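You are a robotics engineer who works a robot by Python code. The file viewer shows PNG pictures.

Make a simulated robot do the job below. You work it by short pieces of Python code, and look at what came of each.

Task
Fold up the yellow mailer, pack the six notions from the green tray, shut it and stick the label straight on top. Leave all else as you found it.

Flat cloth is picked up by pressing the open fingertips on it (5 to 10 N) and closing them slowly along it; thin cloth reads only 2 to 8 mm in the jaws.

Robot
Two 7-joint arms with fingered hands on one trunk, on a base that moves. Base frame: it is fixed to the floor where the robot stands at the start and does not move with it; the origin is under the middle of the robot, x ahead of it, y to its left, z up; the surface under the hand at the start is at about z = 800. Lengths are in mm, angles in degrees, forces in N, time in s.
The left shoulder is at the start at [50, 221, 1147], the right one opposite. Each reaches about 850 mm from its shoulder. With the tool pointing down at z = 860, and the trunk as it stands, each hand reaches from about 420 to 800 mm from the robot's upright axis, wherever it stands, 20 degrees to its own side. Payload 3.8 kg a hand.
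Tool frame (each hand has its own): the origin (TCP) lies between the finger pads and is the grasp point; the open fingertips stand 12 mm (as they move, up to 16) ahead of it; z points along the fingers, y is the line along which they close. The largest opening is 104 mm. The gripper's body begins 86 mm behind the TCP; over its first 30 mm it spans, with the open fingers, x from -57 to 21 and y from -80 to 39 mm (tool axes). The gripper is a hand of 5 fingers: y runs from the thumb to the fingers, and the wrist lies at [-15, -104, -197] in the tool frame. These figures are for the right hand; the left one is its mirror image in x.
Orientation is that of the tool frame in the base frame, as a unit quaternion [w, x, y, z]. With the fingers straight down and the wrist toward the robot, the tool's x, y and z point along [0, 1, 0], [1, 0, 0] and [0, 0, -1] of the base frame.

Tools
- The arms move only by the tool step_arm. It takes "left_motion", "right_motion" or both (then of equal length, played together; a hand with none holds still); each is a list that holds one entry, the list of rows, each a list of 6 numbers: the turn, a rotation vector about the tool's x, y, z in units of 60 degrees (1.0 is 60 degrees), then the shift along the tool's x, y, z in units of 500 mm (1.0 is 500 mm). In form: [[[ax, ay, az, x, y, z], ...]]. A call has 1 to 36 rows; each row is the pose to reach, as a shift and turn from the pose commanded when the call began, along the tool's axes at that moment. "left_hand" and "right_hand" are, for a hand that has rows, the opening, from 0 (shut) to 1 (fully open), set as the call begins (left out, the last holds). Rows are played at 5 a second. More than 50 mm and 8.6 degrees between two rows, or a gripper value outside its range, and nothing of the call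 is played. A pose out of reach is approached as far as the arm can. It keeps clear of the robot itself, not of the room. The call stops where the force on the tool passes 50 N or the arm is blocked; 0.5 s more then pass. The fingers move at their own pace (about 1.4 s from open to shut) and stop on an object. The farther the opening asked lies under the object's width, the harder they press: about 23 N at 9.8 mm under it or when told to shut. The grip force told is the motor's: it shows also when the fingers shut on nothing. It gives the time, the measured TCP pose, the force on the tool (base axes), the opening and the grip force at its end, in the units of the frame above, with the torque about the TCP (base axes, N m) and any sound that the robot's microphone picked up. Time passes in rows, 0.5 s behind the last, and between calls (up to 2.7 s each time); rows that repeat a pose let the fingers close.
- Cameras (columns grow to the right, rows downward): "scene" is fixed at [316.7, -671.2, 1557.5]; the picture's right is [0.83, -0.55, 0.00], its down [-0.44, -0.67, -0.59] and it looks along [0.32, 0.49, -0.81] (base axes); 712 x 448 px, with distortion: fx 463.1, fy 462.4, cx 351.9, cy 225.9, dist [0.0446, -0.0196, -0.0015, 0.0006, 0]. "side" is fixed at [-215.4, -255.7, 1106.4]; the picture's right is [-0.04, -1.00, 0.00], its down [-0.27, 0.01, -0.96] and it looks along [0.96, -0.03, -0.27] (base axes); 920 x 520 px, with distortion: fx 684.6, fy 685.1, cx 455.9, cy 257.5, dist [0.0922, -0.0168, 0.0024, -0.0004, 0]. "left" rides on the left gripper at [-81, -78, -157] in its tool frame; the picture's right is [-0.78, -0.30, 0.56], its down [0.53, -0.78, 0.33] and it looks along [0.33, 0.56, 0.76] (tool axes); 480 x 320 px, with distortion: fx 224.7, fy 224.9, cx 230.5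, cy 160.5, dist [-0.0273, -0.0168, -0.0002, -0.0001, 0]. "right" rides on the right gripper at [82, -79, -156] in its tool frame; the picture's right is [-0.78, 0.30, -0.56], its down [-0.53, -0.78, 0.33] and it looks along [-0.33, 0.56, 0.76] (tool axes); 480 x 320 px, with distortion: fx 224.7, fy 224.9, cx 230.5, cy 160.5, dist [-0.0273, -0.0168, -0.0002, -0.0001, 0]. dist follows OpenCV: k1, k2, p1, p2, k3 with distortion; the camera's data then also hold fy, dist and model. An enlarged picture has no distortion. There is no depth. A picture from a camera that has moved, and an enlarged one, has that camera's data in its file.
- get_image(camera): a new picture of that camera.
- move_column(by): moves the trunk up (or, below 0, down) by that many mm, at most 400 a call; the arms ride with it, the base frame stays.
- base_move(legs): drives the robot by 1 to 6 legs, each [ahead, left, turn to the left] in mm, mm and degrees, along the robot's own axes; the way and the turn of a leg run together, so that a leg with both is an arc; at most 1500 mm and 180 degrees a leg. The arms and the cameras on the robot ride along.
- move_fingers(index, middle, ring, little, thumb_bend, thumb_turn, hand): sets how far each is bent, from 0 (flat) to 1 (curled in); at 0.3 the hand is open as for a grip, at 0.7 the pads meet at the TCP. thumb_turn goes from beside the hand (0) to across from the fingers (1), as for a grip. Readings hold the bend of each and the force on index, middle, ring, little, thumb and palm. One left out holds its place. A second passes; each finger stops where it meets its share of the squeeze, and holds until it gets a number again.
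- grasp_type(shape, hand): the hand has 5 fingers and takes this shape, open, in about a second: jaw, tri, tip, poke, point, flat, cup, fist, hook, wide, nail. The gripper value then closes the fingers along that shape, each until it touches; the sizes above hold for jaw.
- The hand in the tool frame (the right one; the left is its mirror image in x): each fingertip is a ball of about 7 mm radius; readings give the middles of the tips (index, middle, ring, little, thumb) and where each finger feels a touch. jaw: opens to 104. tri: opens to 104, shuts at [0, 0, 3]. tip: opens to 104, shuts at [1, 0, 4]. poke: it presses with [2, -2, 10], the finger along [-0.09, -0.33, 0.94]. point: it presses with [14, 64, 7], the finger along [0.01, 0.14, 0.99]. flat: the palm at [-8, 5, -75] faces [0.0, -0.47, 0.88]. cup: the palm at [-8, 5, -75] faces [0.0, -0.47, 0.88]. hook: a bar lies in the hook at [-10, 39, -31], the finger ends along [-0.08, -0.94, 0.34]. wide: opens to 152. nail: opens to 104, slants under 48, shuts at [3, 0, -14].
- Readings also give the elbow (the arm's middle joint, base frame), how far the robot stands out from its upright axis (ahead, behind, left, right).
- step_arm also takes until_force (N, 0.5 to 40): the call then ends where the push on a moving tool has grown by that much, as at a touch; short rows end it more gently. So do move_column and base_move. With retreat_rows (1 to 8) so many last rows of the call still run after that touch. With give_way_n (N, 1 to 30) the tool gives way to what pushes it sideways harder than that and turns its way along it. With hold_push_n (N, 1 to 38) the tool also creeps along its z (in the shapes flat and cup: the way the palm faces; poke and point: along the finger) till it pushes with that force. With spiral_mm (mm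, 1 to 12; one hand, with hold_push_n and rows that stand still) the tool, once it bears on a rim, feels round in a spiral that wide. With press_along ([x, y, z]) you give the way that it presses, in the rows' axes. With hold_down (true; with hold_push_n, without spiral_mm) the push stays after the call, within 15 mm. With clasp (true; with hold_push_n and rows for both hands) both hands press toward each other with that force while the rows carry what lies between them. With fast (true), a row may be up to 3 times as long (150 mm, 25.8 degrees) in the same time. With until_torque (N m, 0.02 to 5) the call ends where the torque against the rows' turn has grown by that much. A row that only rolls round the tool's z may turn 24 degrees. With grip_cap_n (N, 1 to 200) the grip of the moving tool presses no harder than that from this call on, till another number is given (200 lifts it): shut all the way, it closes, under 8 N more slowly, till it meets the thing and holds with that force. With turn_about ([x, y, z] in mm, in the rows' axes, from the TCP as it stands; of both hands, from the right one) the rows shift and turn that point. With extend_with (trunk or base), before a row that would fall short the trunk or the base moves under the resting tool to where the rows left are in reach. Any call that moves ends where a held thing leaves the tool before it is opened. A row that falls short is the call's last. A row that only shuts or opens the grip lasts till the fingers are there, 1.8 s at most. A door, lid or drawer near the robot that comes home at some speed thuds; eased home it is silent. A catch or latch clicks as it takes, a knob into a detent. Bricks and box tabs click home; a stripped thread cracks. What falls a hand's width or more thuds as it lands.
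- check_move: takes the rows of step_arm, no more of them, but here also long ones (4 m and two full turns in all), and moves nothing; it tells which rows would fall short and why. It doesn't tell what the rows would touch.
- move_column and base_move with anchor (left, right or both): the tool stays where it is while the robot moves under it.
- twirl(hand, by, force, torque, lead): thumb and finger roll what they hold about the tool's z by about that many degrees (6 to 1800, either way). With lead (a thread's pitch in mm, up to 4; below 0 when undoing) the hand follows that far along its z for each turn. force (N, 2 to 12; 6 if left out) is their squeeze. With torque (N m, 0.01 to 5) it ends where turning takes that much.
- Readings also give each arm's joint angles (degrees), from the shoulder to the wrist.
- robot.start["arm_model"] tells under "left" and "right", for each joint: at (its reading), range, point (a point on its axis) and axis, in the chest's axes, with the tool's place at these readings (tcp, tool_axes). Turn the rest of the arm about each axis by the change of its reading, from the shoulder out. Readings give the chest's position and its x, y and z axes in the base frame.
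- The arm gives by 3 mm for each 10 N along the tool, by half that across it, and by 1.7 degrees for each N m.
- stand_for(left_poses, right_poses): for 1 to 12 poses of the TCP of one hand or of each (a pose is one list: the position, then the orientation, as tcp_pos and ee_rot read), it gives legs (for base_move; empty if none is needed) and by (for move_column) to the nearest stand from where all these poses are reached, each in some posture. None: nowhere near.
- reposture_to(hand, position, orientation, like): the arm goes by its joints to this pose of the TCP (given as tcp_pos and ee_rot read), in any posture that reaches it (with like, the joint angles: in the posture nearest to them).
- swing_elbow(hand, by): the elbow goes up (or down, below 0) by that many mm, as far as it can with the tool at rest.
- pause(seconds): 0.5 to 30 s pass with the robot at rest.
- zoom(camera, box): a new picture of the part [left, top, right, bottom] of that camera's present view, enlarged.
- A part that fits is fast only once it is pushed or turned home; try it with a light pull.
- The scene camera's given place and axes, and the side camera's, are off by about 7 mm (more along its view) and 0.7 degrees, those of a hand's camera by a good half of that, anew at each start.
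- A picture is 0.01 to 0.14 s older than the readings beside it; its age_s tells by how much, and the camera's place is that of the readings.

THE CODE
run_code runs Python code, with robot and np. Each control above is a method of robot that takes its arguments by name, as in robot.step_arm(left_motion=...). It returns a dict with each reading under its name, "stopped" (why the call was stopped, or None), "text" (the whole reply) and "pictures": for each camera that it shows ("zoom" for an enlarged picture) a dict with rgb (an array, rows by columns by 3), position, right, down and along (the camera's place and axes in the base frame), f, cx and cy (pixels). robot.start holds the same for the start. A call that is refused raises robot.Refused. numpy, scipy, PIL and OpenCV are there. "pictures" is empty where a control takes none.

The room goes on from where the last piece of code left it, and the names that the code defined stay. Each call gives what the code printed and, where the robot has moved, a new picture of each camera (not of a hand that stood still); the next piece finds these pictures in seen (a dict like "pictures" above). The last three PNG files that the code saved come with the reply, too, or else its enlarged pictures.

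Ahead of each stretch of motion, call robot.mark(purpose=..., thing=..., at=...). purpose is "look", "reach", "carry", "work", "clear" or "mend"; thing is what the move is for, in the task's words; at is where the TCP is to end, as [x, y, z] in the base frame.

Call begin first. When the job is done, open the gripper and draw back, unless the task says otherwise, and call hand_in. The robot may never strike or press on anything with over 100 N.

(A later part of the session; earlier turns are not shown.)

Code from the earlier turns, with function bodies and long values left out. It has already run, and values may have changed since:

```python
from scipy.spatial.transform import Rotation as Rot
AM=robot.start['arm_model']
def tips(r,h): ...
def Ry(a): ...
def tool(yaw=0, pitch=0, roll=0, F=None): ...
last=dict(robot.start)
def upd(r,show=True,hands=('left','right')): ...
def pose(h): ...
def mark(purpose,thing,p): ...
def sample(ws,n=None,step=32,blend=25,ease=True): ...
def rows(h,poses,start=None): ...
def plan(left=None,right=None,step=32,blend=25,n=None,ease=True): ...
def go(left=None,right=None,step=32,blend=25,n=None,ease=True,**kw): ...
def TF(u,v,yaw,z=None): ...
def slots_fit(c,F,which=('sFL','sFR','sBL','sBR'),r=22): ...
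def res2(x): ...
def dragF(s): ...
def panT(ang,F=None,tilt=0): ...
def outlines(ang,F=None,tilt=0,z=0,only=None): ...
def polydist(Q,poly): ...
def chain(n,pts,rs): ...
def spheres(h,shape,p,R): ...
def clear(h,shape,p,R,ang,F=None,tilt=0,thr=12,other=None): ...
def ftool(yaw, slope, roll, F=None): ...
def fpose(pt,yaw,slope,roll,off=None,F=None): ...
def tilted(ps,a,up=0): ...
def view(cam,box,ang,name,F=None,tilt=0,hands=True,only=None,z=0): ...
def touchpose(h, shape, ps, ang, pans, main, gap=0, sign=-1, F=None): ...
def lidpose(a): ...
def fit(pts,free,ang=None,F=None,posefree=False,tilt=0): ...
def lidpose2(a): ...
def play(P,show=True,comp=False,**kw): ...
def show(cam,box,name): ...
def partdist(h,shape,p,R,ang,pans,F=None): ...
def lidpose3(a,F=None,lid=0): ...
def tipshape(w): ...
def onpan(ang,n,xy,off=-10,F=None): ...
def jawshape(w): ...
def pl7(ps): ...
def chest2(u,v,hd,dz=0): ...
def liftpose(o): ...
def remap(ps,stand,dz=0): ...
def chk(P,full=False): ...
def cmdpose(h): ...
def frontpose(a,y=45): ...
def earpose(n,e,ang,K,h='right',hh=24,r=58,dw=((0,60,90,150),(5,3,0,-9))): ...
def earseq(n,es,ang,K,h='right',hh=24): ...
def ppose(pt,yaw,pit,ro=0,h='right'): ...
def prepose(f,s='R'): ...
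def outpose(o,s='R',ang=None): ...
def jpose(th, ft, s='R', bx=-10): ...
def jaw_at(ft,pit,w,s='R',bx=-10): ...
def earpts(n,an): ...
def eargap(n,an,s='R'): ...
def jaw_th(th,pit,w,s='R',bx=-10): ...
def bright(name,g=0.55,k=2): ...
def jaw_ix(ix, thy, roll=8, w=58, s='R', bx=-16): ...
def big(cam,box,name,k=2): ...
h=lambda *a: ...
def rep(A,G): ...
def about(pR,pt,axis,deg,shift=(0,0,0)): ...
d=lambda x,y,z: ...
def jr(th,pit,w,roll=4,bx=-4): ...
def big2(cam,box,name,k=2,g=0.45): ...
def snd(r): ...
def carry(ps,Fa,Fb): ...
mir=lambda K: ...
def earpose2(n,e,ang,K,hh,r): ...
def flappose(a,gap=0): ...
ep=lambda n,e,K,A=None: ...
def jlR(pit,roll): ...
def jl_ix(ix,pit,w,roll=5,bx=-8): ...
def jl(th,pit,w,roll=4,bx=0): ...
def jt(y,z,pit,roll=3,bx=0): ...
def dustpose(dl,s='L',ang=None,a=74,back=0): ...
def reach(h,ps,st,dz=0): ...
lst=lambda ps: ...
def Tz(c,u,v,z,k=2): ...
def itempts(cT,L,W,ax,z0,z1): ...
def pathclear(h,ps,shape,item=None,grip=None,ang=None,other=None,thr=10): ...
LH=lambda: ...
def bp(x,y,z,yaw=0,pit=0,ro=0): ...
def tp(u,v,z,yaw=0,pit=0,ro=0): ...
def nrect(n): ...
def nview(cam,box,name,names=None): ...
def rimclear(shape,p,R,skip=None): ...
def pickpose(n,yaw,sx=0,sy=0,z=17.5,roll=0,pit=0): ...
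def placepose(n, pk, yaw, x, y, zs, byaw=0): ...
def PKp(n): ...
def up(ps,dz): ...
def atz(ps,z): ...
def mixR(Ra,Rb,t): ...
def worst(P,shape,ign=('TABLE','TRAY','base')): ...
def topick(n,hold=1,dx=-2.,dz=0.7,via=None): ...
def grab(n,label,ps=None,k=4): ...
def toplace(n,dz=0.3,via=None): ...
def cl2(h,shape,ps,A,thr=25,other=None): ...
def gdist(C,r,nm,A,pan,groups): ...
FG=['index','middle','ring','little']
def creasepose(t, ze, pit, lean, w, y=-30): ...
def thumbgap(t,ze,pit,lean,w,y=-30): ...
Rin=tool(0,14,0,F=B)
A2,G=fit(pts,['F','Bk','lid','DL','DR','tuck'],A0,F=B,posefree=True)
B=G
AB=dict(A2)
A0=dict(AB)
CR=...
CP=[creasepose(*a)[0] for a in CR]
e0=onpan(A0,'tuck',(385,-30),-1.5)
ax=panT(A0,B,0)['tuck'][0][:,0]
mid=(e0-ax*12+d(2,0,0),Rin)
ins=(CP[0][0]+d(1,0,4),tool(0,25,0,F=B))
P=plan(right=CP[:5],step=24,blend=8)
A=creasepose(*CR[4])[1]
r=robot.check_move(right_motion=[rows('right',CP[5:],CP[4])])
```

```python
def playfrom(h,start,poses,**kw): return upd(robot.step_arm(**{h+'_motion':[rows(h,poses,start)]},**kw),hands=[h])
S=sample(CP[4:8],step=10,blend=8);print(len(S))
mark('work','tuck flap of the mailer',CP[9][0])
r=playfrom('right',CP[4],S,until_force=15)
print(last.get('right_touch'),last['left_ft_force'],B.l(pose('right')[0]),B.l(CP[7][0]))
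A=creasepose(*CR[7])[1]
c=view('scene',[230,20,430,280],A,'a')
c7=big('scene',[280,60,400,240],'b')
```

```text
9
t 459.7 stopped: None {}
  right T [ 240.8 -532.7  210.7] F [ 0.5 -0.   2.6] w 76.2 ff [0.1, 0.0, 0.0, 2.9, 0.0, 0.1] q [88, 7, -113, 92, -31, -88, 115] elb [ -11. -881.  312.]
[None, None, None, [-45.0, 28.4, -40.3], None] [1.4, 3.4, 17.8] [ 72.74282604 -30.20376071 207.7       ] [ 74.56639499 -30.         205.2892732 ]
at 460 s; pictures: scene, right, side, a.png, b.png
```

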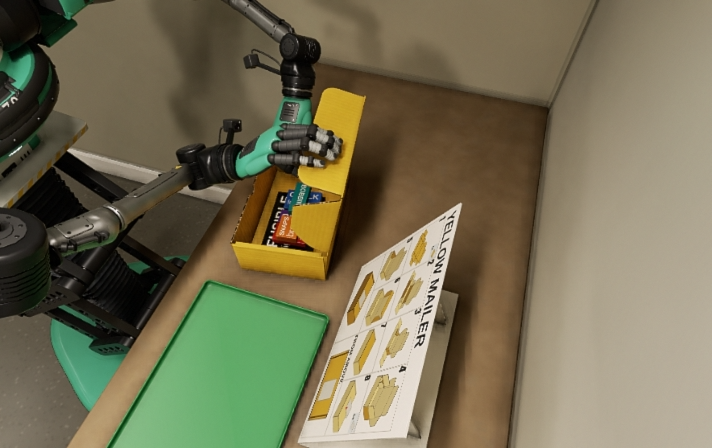

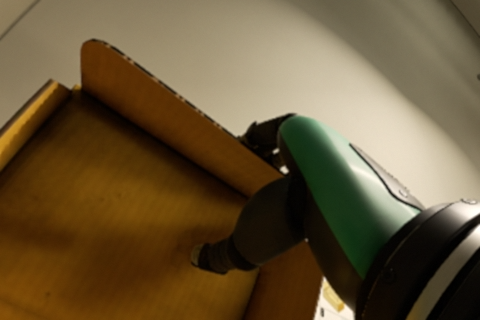

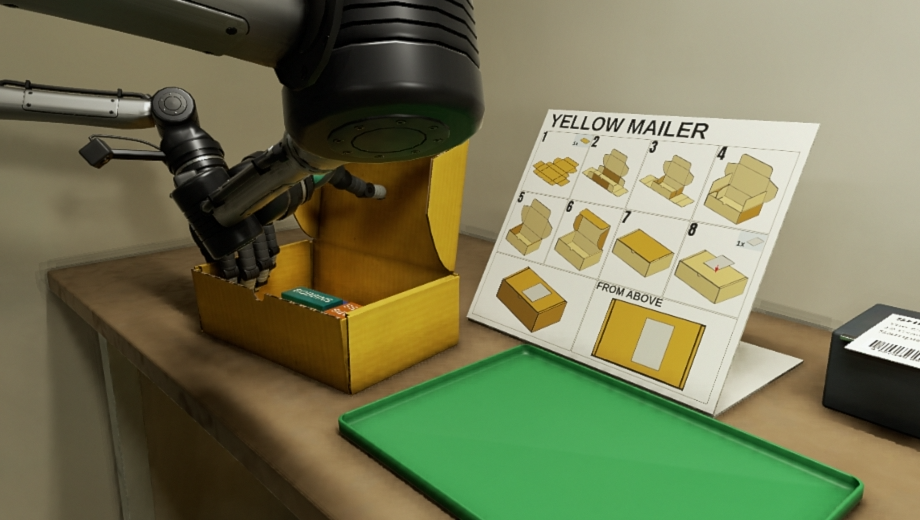

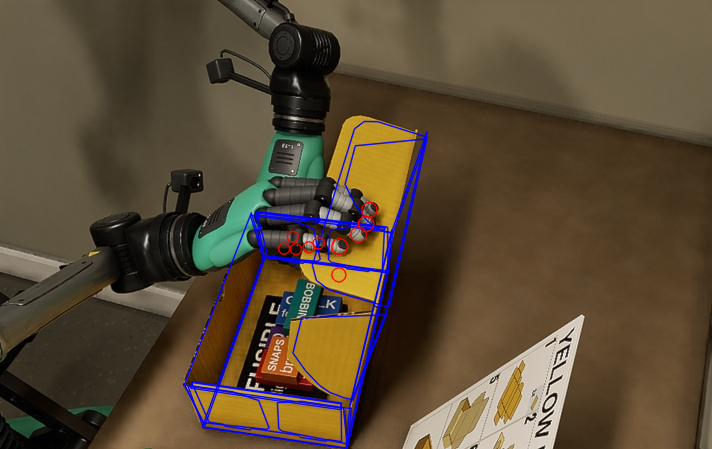

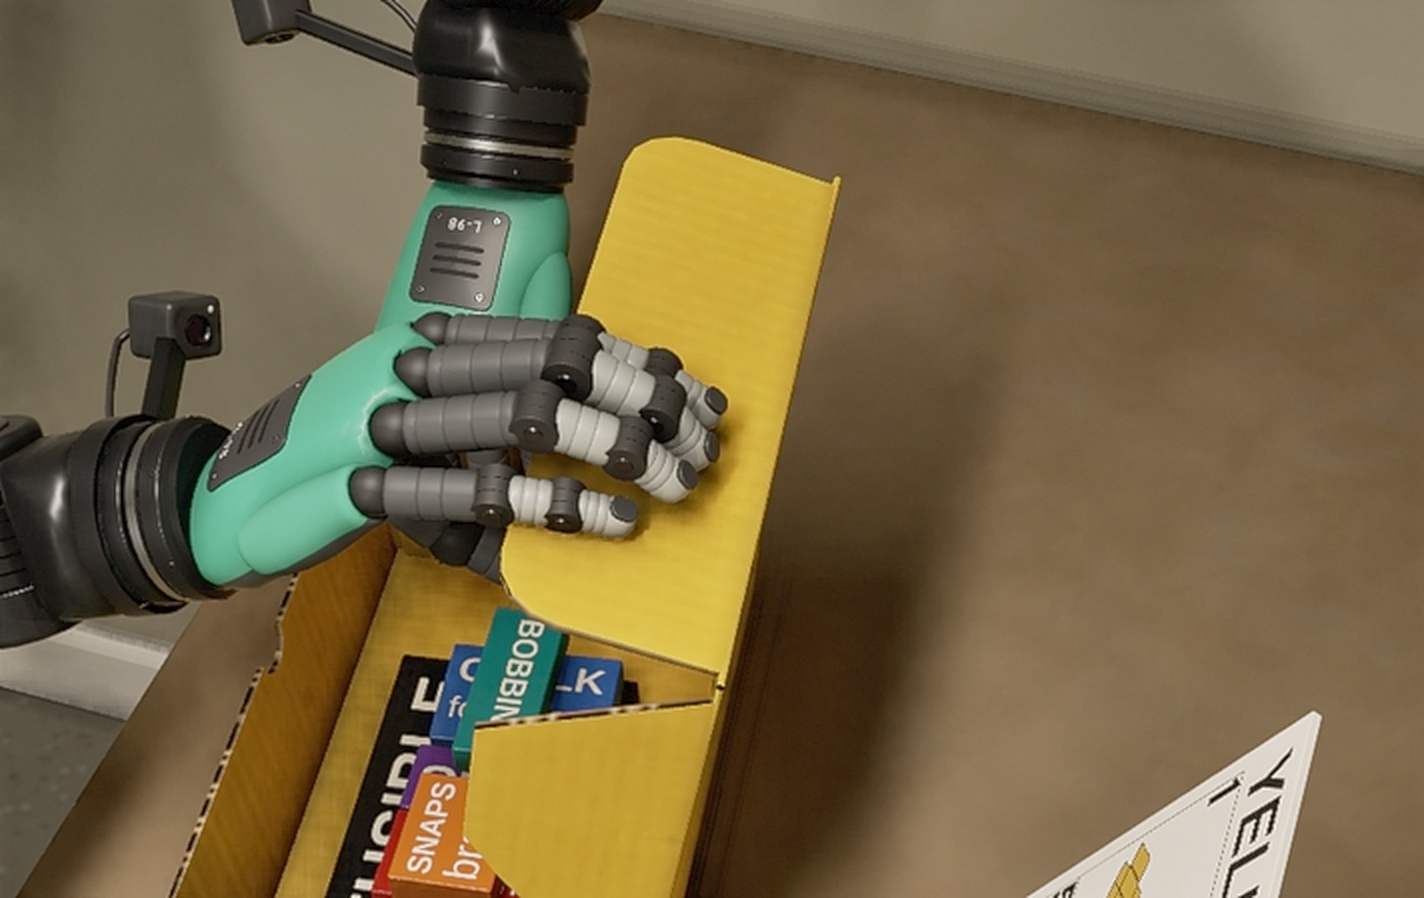

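```python
pts=[(c7,'lid',(313,118.5,-1.5),h(836,181)),(c7,'lid',(313,-118.5,-1.5),h(720,688)),(c7,'tuck',(385,92,-3),h(625,163)),(c7,'tuck',(385,-92,-3),h(502,556)),(c7,'tuck',(365,113,-3),h(681,139)),(c7,'DR',(281.5,-187.5,-1.5),h(475,724)),(c7,'DR',(306,-118.5,-1.5),h(713,703))]
A2=fit(pts,['lid','DR','tuck'],A)
print(90-A2['Bk']-A2['lid'])
c=view('right',[0,0,330,220],A2,'a')
```

```text
{'F': 85.5, 'Bk': 84.7, 'lid': -4.3, 'DR': 82.7, 'FL': 90, 'FR': 90, 'BL': 90, 'BR': 90, 'OL': 90, 'OR': 90, 'SL': 75, 'SR': 75, 'IL': 105, 'IR': 105, 'DL': 101.5, 'tuck': 87.4} res [0.5, -1.9, -1.4, 0.7, -0.5, 0.0, -1.6, -0.2, 3.9, 0.7, -1.0, -0.1, -0.3, 0.5] [ 164.4 -513.7    3. ] 8.6
9.599999999999998
at 460 s; pictures: a.png
```

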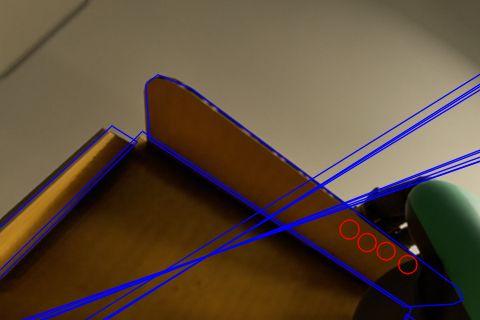

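```python
def tfor(ps,lean,w=76):
    C,r,nm=spheres('right',jawshape(w),*ps);A=dict(AB);A['lid']=90-lean-A['Bk']
    for t in np.arange(125,20,-1.):
        A['tuck']=t
        if gdist(C,r,np.array(nm),A,'tuck',FG)<0.3: return t
print(tfor(pose('right'),9.6),[tfor(c,9.6) for c in CP[7:]])
for dz in(10,12,14,16): print(dz,tfor((CP[7][0]+d(-8,0,-dz),CP[9][1]),9.6),tfor((CP[7][0]+d(-12,0,-dz),CP[9][1]),9.6))
```

```text
84.0 [np.float64(86.0), np.float64(99.0), np.float64(111.0)]
10 105.0 105.0
12 110.0 108.0
14 115.0 112.0
16 119.0 116.0
at 460 s; pictures: none, as the robot has not moved
```

```python
e1=(CP[7][0]+d(-10,0,-12.5),CP[9][1])
S=sample([CP[7],e1],n=4)
r=playfrom('right',CP[7],S)
print(last.get('right_touch'),tfor(pose('right'),9.6))
c7=big('scene',[280,60,400,240],'a')
```

```text
t 461.0 stopped: None {}
  right T [ 232.5 -535.2  198.5] F [ 0.1 -0.1  5.8] w 78.5 ff [1.2, 1.1, 0.1, 3.9, 0.0, 0.0] q [86, 8, -113, 94, -30, -89, 114] elb [  -8. -883.  304.]
[[6.2, 40.9, 6.4], [-11.4, 41.1, 6.1], None, [-41.2, 35.3, -10.2], None] 104.0
at 461 s; pictures: scene, right, side, a.png
```

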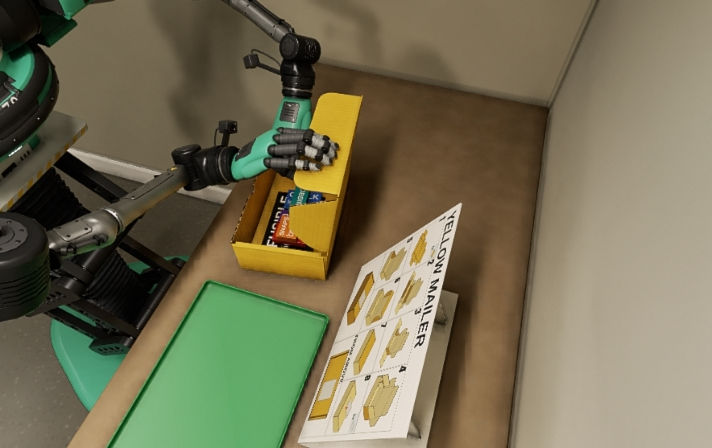

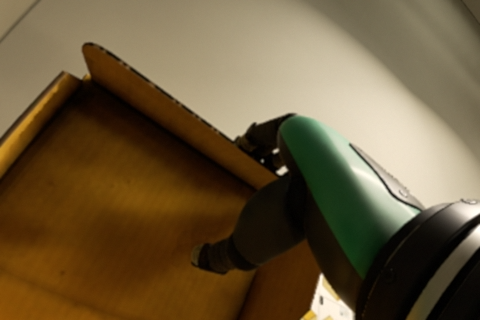

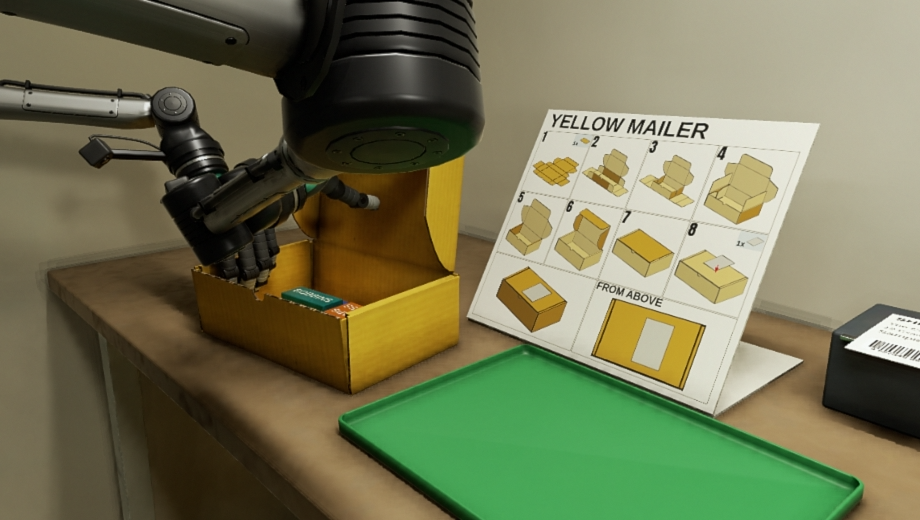

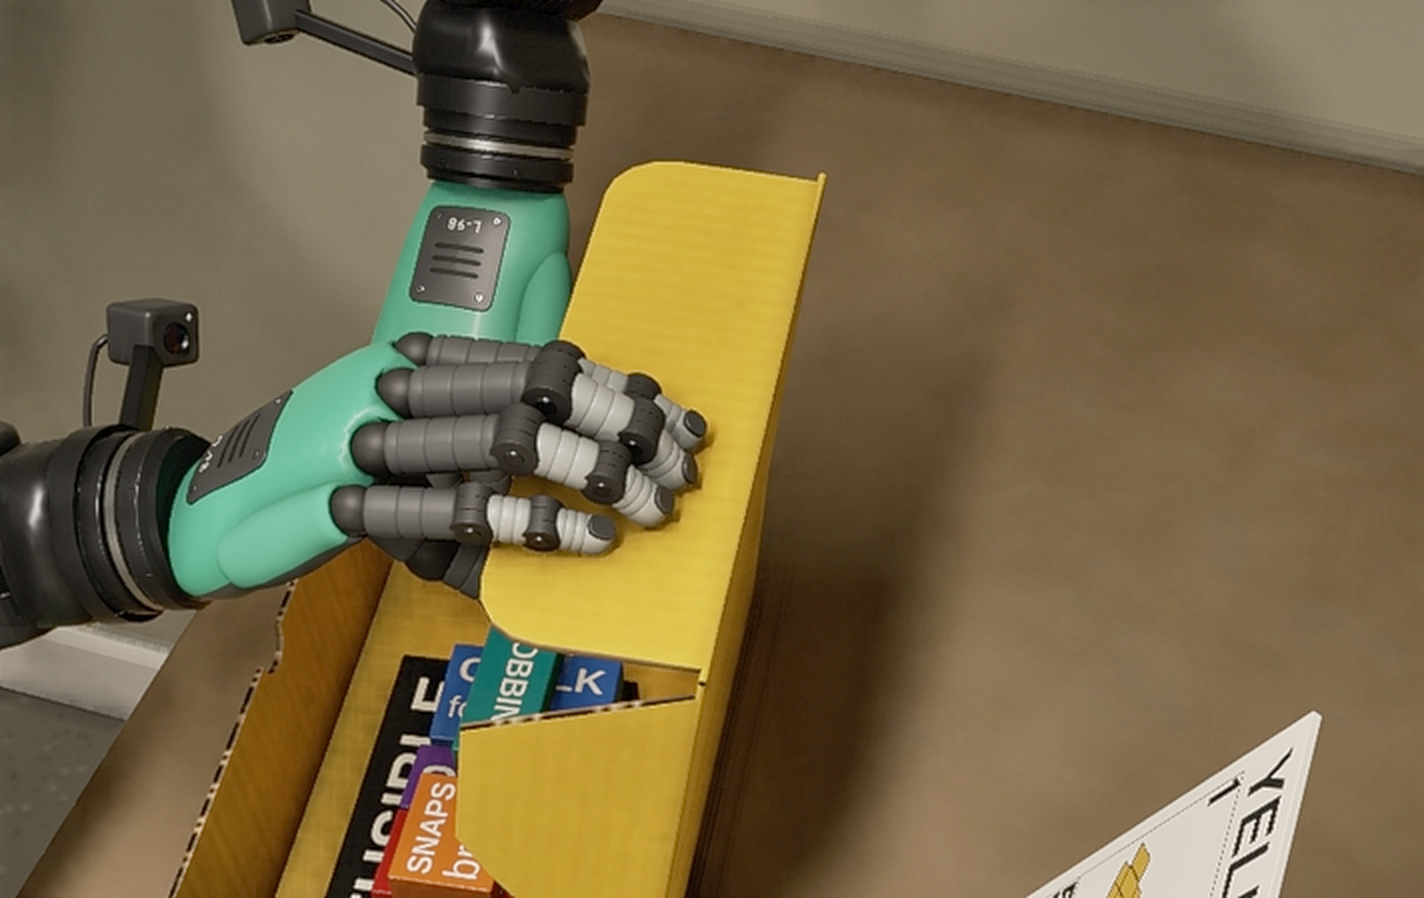

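```python
pts=[(c7,'lid',(313,118.5,-1.5),h(822,176)),(c7,'lid',(313,-118.5,-1.5),h(702,684)),(c7,'tuck',(385,92,-3),h(610,186)),(c7,'tuck',(385,-92,-3),h(480,588)),(c7,'tuck',(365,113,-3),h(667,161)),(c7,'DR',(281.5,-187.5,-1.5),h(461,726)),(c7,'DR',(306,-118.5,-1.5),h(695,699))]
A2=fit(pts,['lid','DR','tuck'],A2)
print(90-A2['Bk']-A2['lid'])
c=view('right',[0,0,330,220],A2,'a')
```

```text
{'F': 85.5, 'Bk': 84.7, 'lid': -2.5, 'DR': 82.5, 'FL': 90, 'FR': 90, 'BL': 90, 'BR': 90, 'OL': 90, 'OR': 90, 'SL': 75, 'SR': 75, 'IL': 105, 'IR': 105, 'DL': 101.5, 'tuck': 96.3} res [0.5, -1.3, -1.0, 0.7, -1.4, 1.9, -0.5, -2.0, 2.8, -0.3, -0.8, -0.1, 0.3, 0.6] [ 164.4 -513.7    3. ] 8.6
7.799999999999997
at 461 s; pictures: a.png
```

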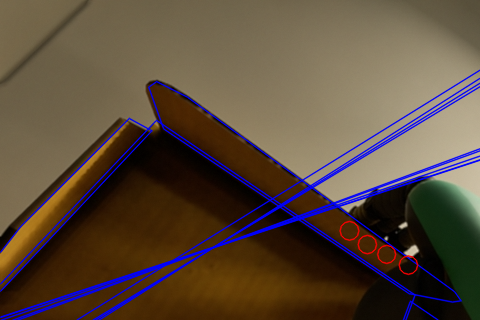

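```python
e2=(e1[0]+d(-1,0,-7.5),e1[1])
r=playfrom('right',e1,[(e1[0]+d(-.5,0,-4),e1[1]),e2])
cr=view('right',[0,0,330,220],{**A2,'tuck':106},'a')
fw=(B.w([30,-62,252]),tool(5,65,0,F=B))
S=sample([e2,(e2[0]+d(0,0,25),e2[1]),(e2[0]+d(-8,-8,52),e2[1]),fw],step=22,blend=15)
mark('reach','right dust flap of the mailer',fw[0])
r=playfrom('right',e2,S,right_hand=1.0)
c7=big('scene',[270,50,410,280],'b')
```

```text
t 461.9 stopped: None {}
  right T [ 231.6 -533.6  191.8] F [ 1.1 -0.4  8. ] w 78.9 ff [2.9, 2.7, 0.0, 1.5, 0.0, 0.0] q [86, 7, -113, 93, -31, -89, 115] elb [  -9. -881.  301.]
t 463.5 stopped: None {}
  right T [ 203.6 -570.2  255.5] F [ 0.4  1.1 -0.4] w 97.0 ff [0.0, 0.0, 0.0, 0.1, 0.0, 0.1] q [95, 21, -110, 114, -24, -85, 109] elb [ -14. -950.  349.]
at 464 s; pictures: scene, right, side, a.png, b.png
```

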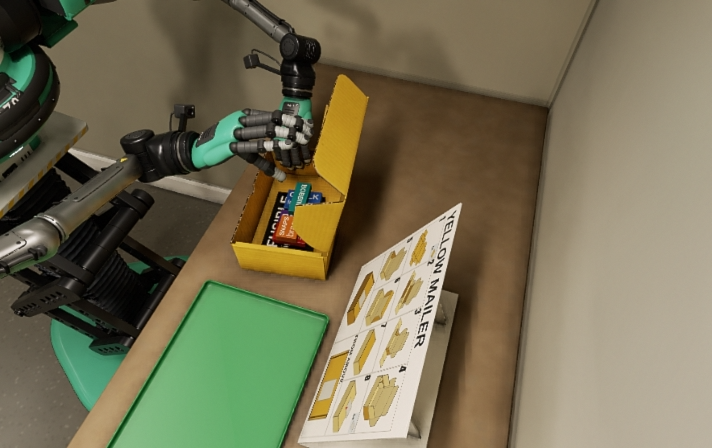

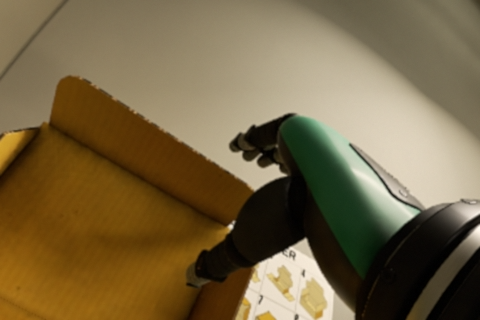

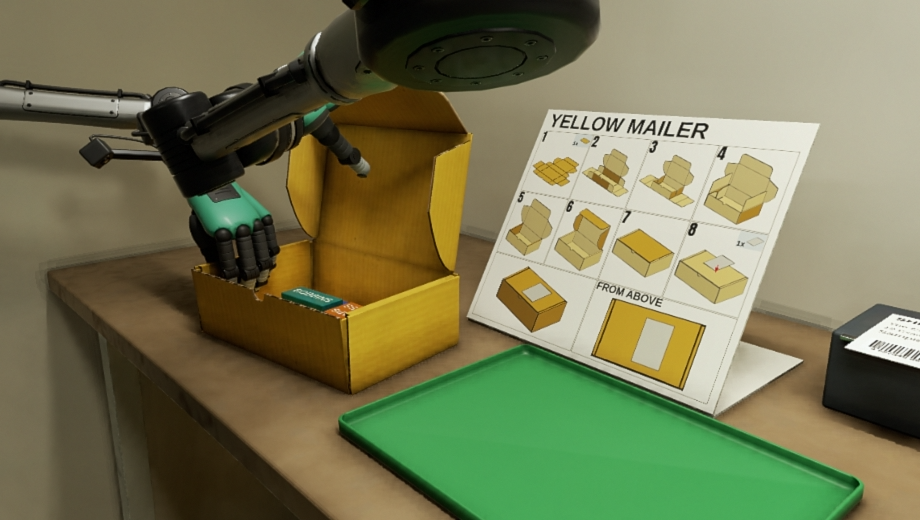

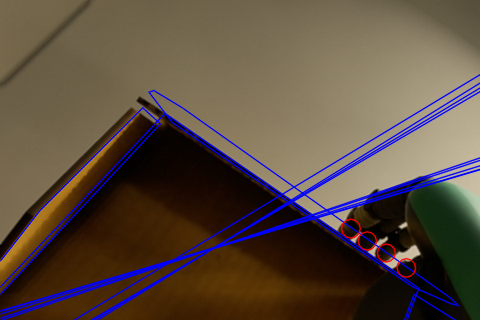

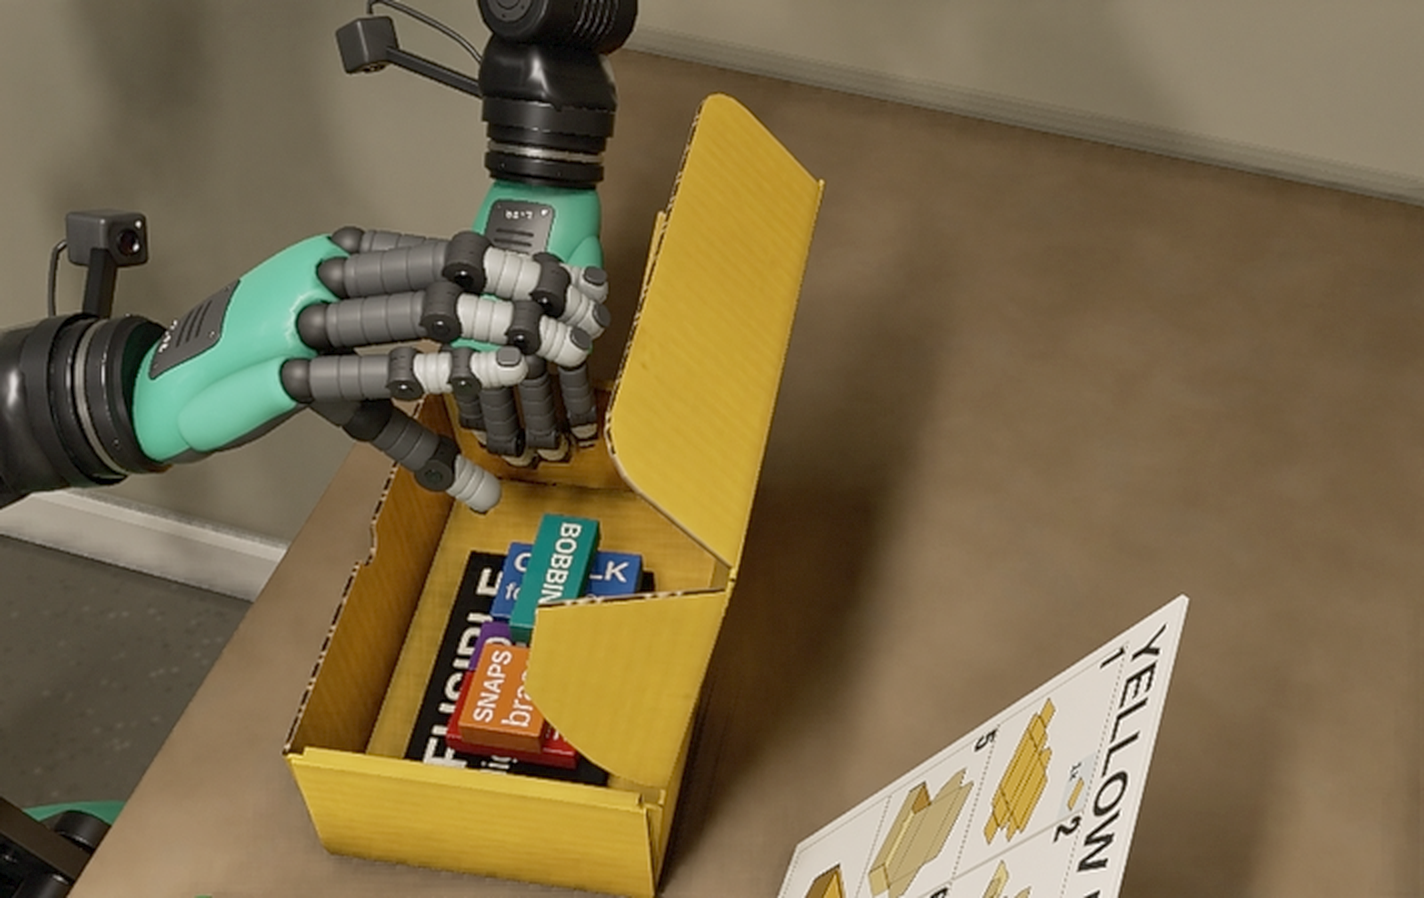

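```python
pts=[(c7,'lid',(313,118.5,-1.5),h(821,182)),(c7,'lid',(313,-118.5,-1.5),h(733,572)),(c7,'tuck',(385,92,-1.5),h(702,104)),(c7,'tuck',(385,-92,-1.5),h(608,428)),(c7,'DR',(281.5,-187.5,-1.5),h(538,605)),(c7,'DR',(306,-118.5,-1.5),h(725,592)),(c7,'DL',(281.5,187.5,-1.5),h(660,213))]
A2=fit(pts,['lid','DR','tuck'],{**A2,'tuck':55})
print(90-A2['Bk']-A2['lid']);AB=dict(A2)
c=view('right',[0,0,330,260],A2,'a')
def thumbpose(dl,a,r,yaw,pit,lean,w=104):
    A=dict(AB);A['DR']=dl;A['lid']=90-lean-A['Bk'];R=tool(yaw,pit,0,F=B)
    p=onpan(A,'DR',(158.5+a,-(118.5+r)),-11)-R@[0,-(w/2+7),2.5]
    return touchpose('right',jawshape(w),(p,R),A,['DR'],'DR'),A
L0=90-AB['Bk']-AB['lid']
TH=[(80,108,48,22,62,L0),(100,106,50,20,62,L0),(120,102,52,15,62,L0+1),(140,98,54,10,62,L0+3),(160,95,55,5,62,L0+5),(172,95,55,3,62,L0+6)]
for a in TH:
    ps,A=thumbpose(*a);print(a[0],B.l(ps[0]).round(0),cl2('right',jawshape(104),ps,A,thr=25,other=LH()))
```

```text
{'F': 85.5, 'Bk': 84.7, 'lid': -6.7, 'DR': 82.1, 'FL': 90, 'FR': 90, 'BL': 90, 'BR': 90, 'OL': 90, 'OR': 90, 'SL': 75, 'SR': 75, 'IL': 105, 'IR': 105, 'DL': 101.5, 'tuck': 55.9} res [1.3, -1.1, -0.7, 3.9, -0.8, 0.9, -0.8, -4.0, -0.2, -0.0, 1.0, 0.6, 0.2, -0.5] [ 164.4 -513.7    3. ] 8.6
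11.999999999999996
80 [  89. -127.  245.] {'DR:thumb': -0.0, 'tuck:index': 21.0}
100 [  83. -110.  244.] {'DR:thumb': 0.0, 'tuck:index': 13.0}
120 [ 86. -94. 241.] {'DR:thumb': -0.0, 'tuck:index': 6.0}
140 [ 97. -79. 235.] {'DR:thumb': 0.0, 'tuck:index': 2.0, 'tuck:little': 19.0, 'tuck:middle': 19.0, 'tuck:ring': 19.0}
160 [114. -68. 229.] {'DR:thumb': 0.0, 'lid:thumb': 18.0, 'tuck:index': -3.0, 'tuck:little': 7.0, 'tuck:middle': 12.0, 'tuck:ring': 8.0}
172 [126. -64. 226.] {'DR:thumb': 0.0, 'lid:thumb': 8.0, 'tuck:index': -4.0, 'tuck:little': 1.0, 'tuck:middle': 8.0, 'tuck:palm': 17.0, 'tuck:ring': 3.0}
at 466 s; pictures: a.png
```

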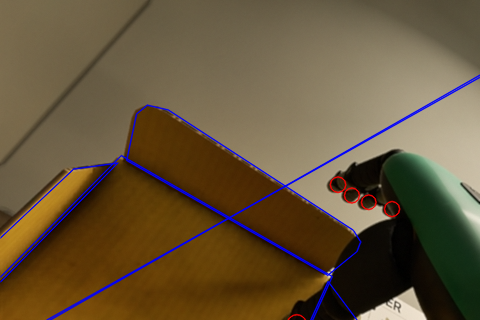

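```python
TP=[thumbpose(*a)[0] for a in TH]
ent=[(B.w([34,-125,251]),tool(16,63,0,F=B)),(B.w([66,-148,247]),tool(22,62,0,F=B))]
S=sample([pose('right')]+ent+[TP[0]],step=26,blend=18,ease=False)
for ps in S: print(B.l(ps[0]).round(0),cl2('right',jawshape(104),ps,AB,thr=25))
S2=sample(TP,step=13,blend=8,ease=False)
r=chk({'right':S+S2})
```

```text
[ 32. -84. 252.] {'tuck:index': 18.0, 'tuck:middle': 17.0, 'tuck:ring': 23.0}
[  33. -106.  251.] {'tuck:index': 17.0, 'tuck:middle': 21.0}
[  38. -126.  251.] {'DR:thumb': 21.0, 'tuck:index': 20.0}
[  55. -140.  248.] {'DR:thumb': 14.0, 'tuck:index': 22.0}
[  72. -142.  246.] {'DR:thumb': 15.0}
[  89. -127.  245.] {'DR:thumb': 2.0, 'tuck:index': 21.0}
every row is in reach
at 468 s; pictures: scene, side
```

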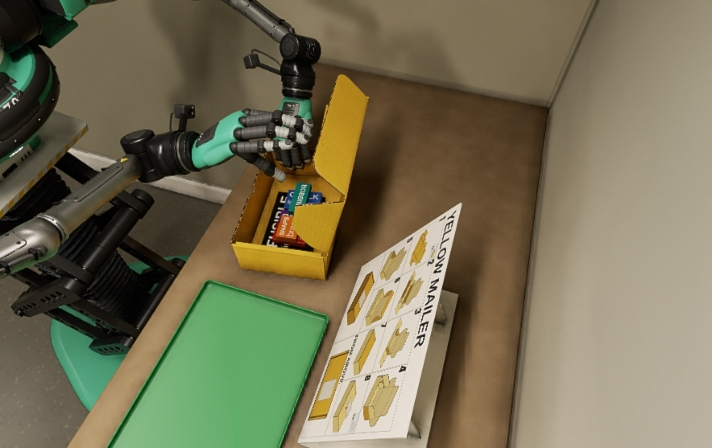

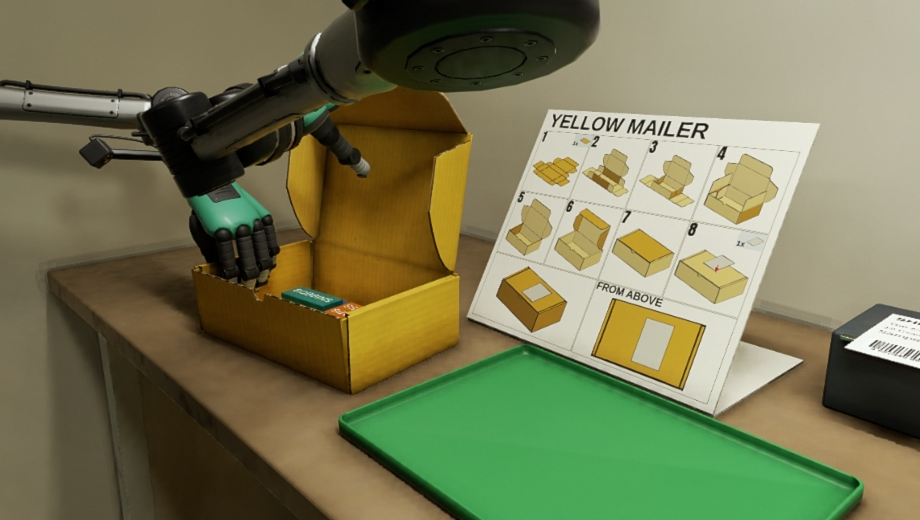

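```python
mark('mend','right dust flap of the mailer',TP[-1][0])
r=play({'right':S+S2})
print(last.get('right_touch'),last['left_ft_force'],B.l(pose('right')[0]))
A=thumbpose(*TH[-1])[1]
c9=view('side',[180,50,560,300],A,'a')
c7=big('scene',[270,50,410,280],'b')
```

```text
t 471.6 stopped: None {}
  right T [ 297.1 -560.8  229. ] F [-0.3 -1.   1.2] w 95.1 ff [0.4, 0.0, 0.0, 0.0, 1.3, 0.0] q [94, 14, -110, 92, -20, -72, 114] elb [  -7. -913.  346.]
[[8.3, 32.6, -44.6], None, None, None, [3.5, -58.5, 6.7]] [2.1, 3.1, 14.7] [124.15813814 -66.36127282 226.        ]
at 472 s; pictures: scene, right, side, a.png, b.png
```

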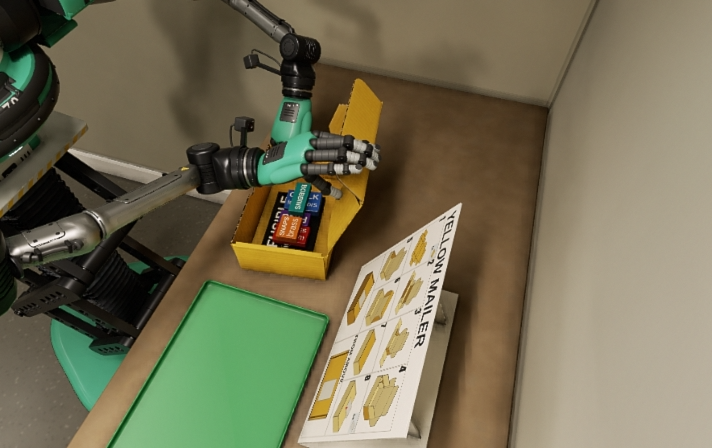

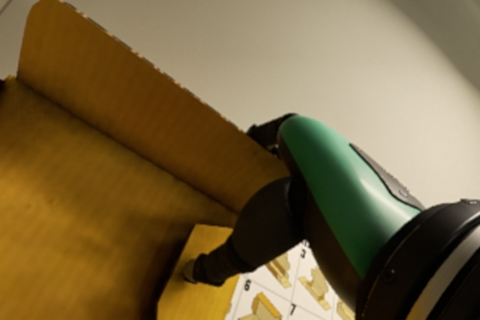

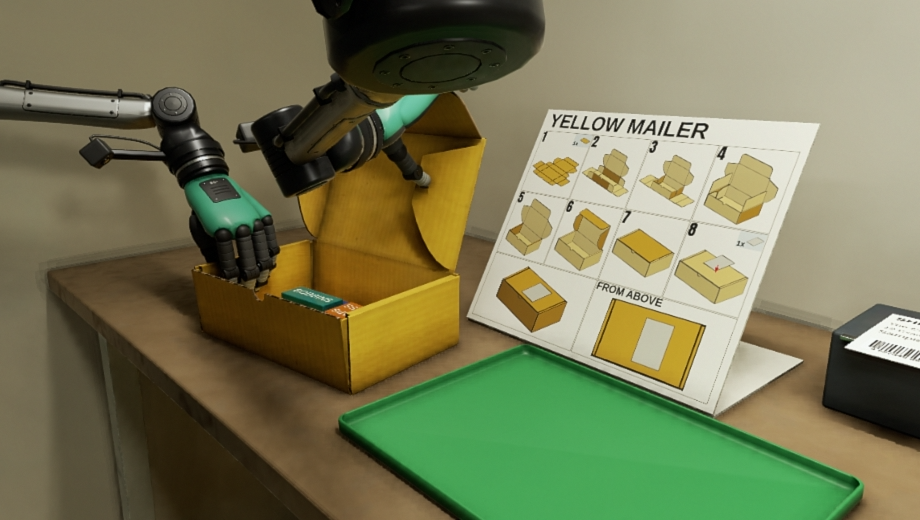

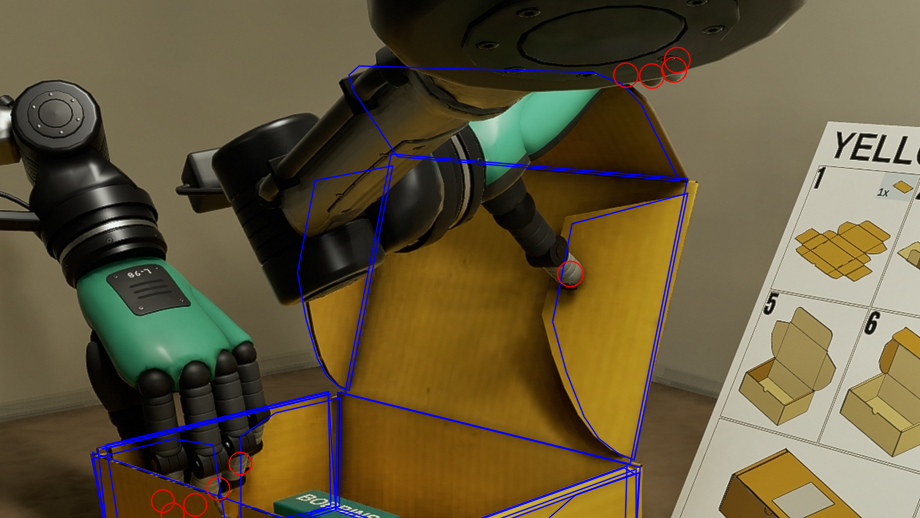

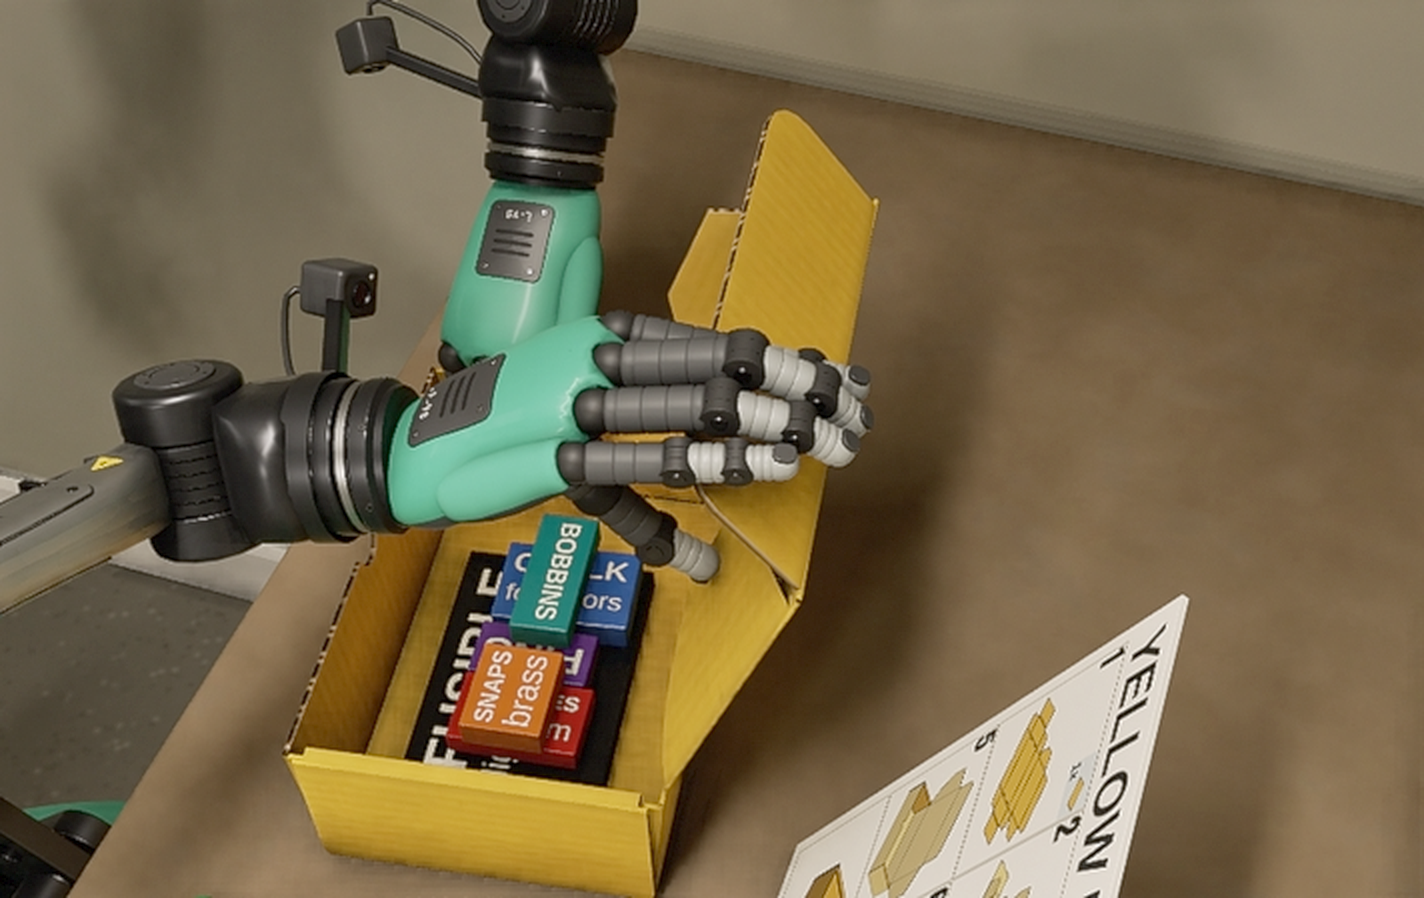

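```python
cr=big('right',[120,170,300,320],'a')
pts=[(c7,'lid',(313,118.5,-1.5),h(876,201)),(c7,'lid',(313,-118.5,-1.5),h(800,598)),(c7,'DL',(281.5,187.5,-1.5),h(708,211)),(c9,'DR',(281.5,-187.5,-3),(566,216)),(c9,'DR',(226,-187.5,-3),(543,314)),(c9,'lid',(313,-118.5,-1.5),(697,183)),(c7,'DR',(226,-187.5,-3),h(668,612))]
A2=fit(pts,['Bk','lid','DR'],A)
c=view('right',[120,170,300,320],A2,'b')
```

```text
{'F': 85.5, 'Bk': 71.5, 'lid': 3.7, 'DR': 140.7, 'FL': 90, 'FR': 90, 'BL': 90, 'BR': 90, 'OL': 90, 'OR': 90, 'SL': 75, 'SR': 75, 'IL': 105, 'IR': 105, 'DL': 101.5, 'tuck': 55.9} res [1.3, -2.5, -0.8, 1.0, 2.4, 4.7, -1.7, 0.7, 1.9, 3.1, 1.3, -1.5, -2.7, -7.9] [ 164.4 -513.7    3. ] 8.6
at 475 s; pictures: a.png, b.png
```

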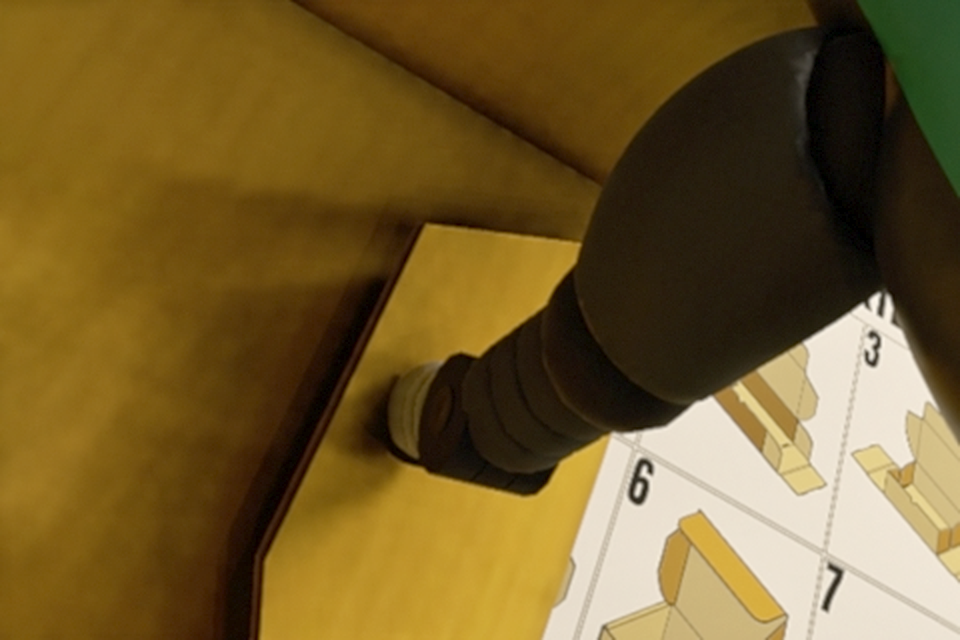

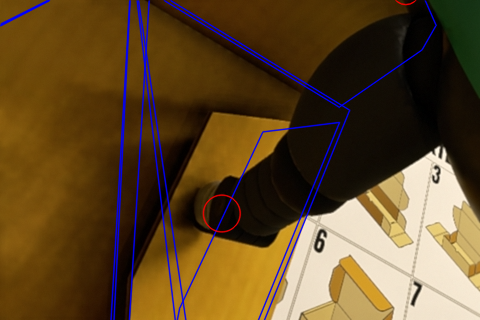

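```python
pts=[(c7,'lid',(313,118.5,-1.5),h(876,201)),(c7,'lid',(313,-118.5,-1.5),h(800,598)),(c7,'DL',(281.5,187.5,-1.5),h(708,211)),(c9,'DR',(281.5,-187.5,-3),(566,216)),(c9,'DR',(226,-187.5,-3),(543,314)),(c9,'lid',(313,-118.5,-1.5),(697,183)),(cr,'DR',(281.5,-187.5,-3),h(425,224)),(cr,'DR',(226,-187.5,-3),h(263,558))]
A2=fit(pts,['lid','DR'],{**A,'Bk':84})
c=view('right',[120,170,300,320],A2,'b')
Rp,op=panT(A2,B,0)['lid'];print((tips(last,'right')[4]-op)@Rp)
```

```text
{'F': 85.5, 'Bk': 84, 'lid': -14.8, 'DR': 164.0, 'FL': 90, 'FR': 90, 'BL': 90, 'BR': 90, 'OL': 90, 'OR': 90, 'SL': 75, 'SR': 75, 'IL': 105, 'IR': 105, 'DL': 101.5, 'tuck': 55.9} res [-0.1, -1.6, -2.1, 1.6, -0.0, -0.8, 1.8, 2.1, 2.0, 1.9, 0.5, -0.1, 2.5, -0.9, 3.4, -2.0] [ 164.4 -513.7    3. ] 8.6
[251.23592464 -67.31520533  24.74871105]
at 477 s; pictures: b.png
```

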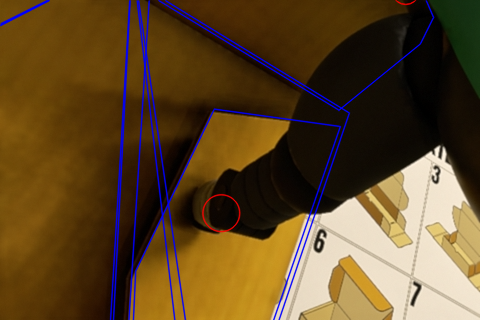

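```python
p,R=pose('right');piv=p+R@[0,32,-45];Rr=B.R@Ry(-4.2)@B.R.T
e3=(piv+Rr@(p-piv)+d(3,0,-3),Rr@R)
print(B.l(e3[0]+e3[1]@[0,-59,2.5])-B.l(p+R@[0,-59,2.5]))
mark('mend','right dust flap of the mailer',e3[0])
r=play({'right':sample([(p,R),e3],n=3)})
print(last.get('right_touch'))
cr=big('right',[120,170,300,320],'a')
c7=big('scene',[270,50,410,280],'b')
```

```text
[ 1.05212435e+01  1.42108547e-14 -2.83880159e+00]
t 478.0 stopped: None {}
  right T [ 304.1 -557.4  226.3] F [-1.5  0.1  1.5] w 91.3 ff [1.4, 0.1, 0.0, 0.1, 1.3, 0.0] q [92, 12, -111, 88, -26, -73, 118] elb [  -6. -906.  334.]
[[9.0, 36.1, -44.8], None, None, None, [4.3, -61.0, 8.9]]
at 479 s; pictures: scene, right, side, a.png, b.png
```

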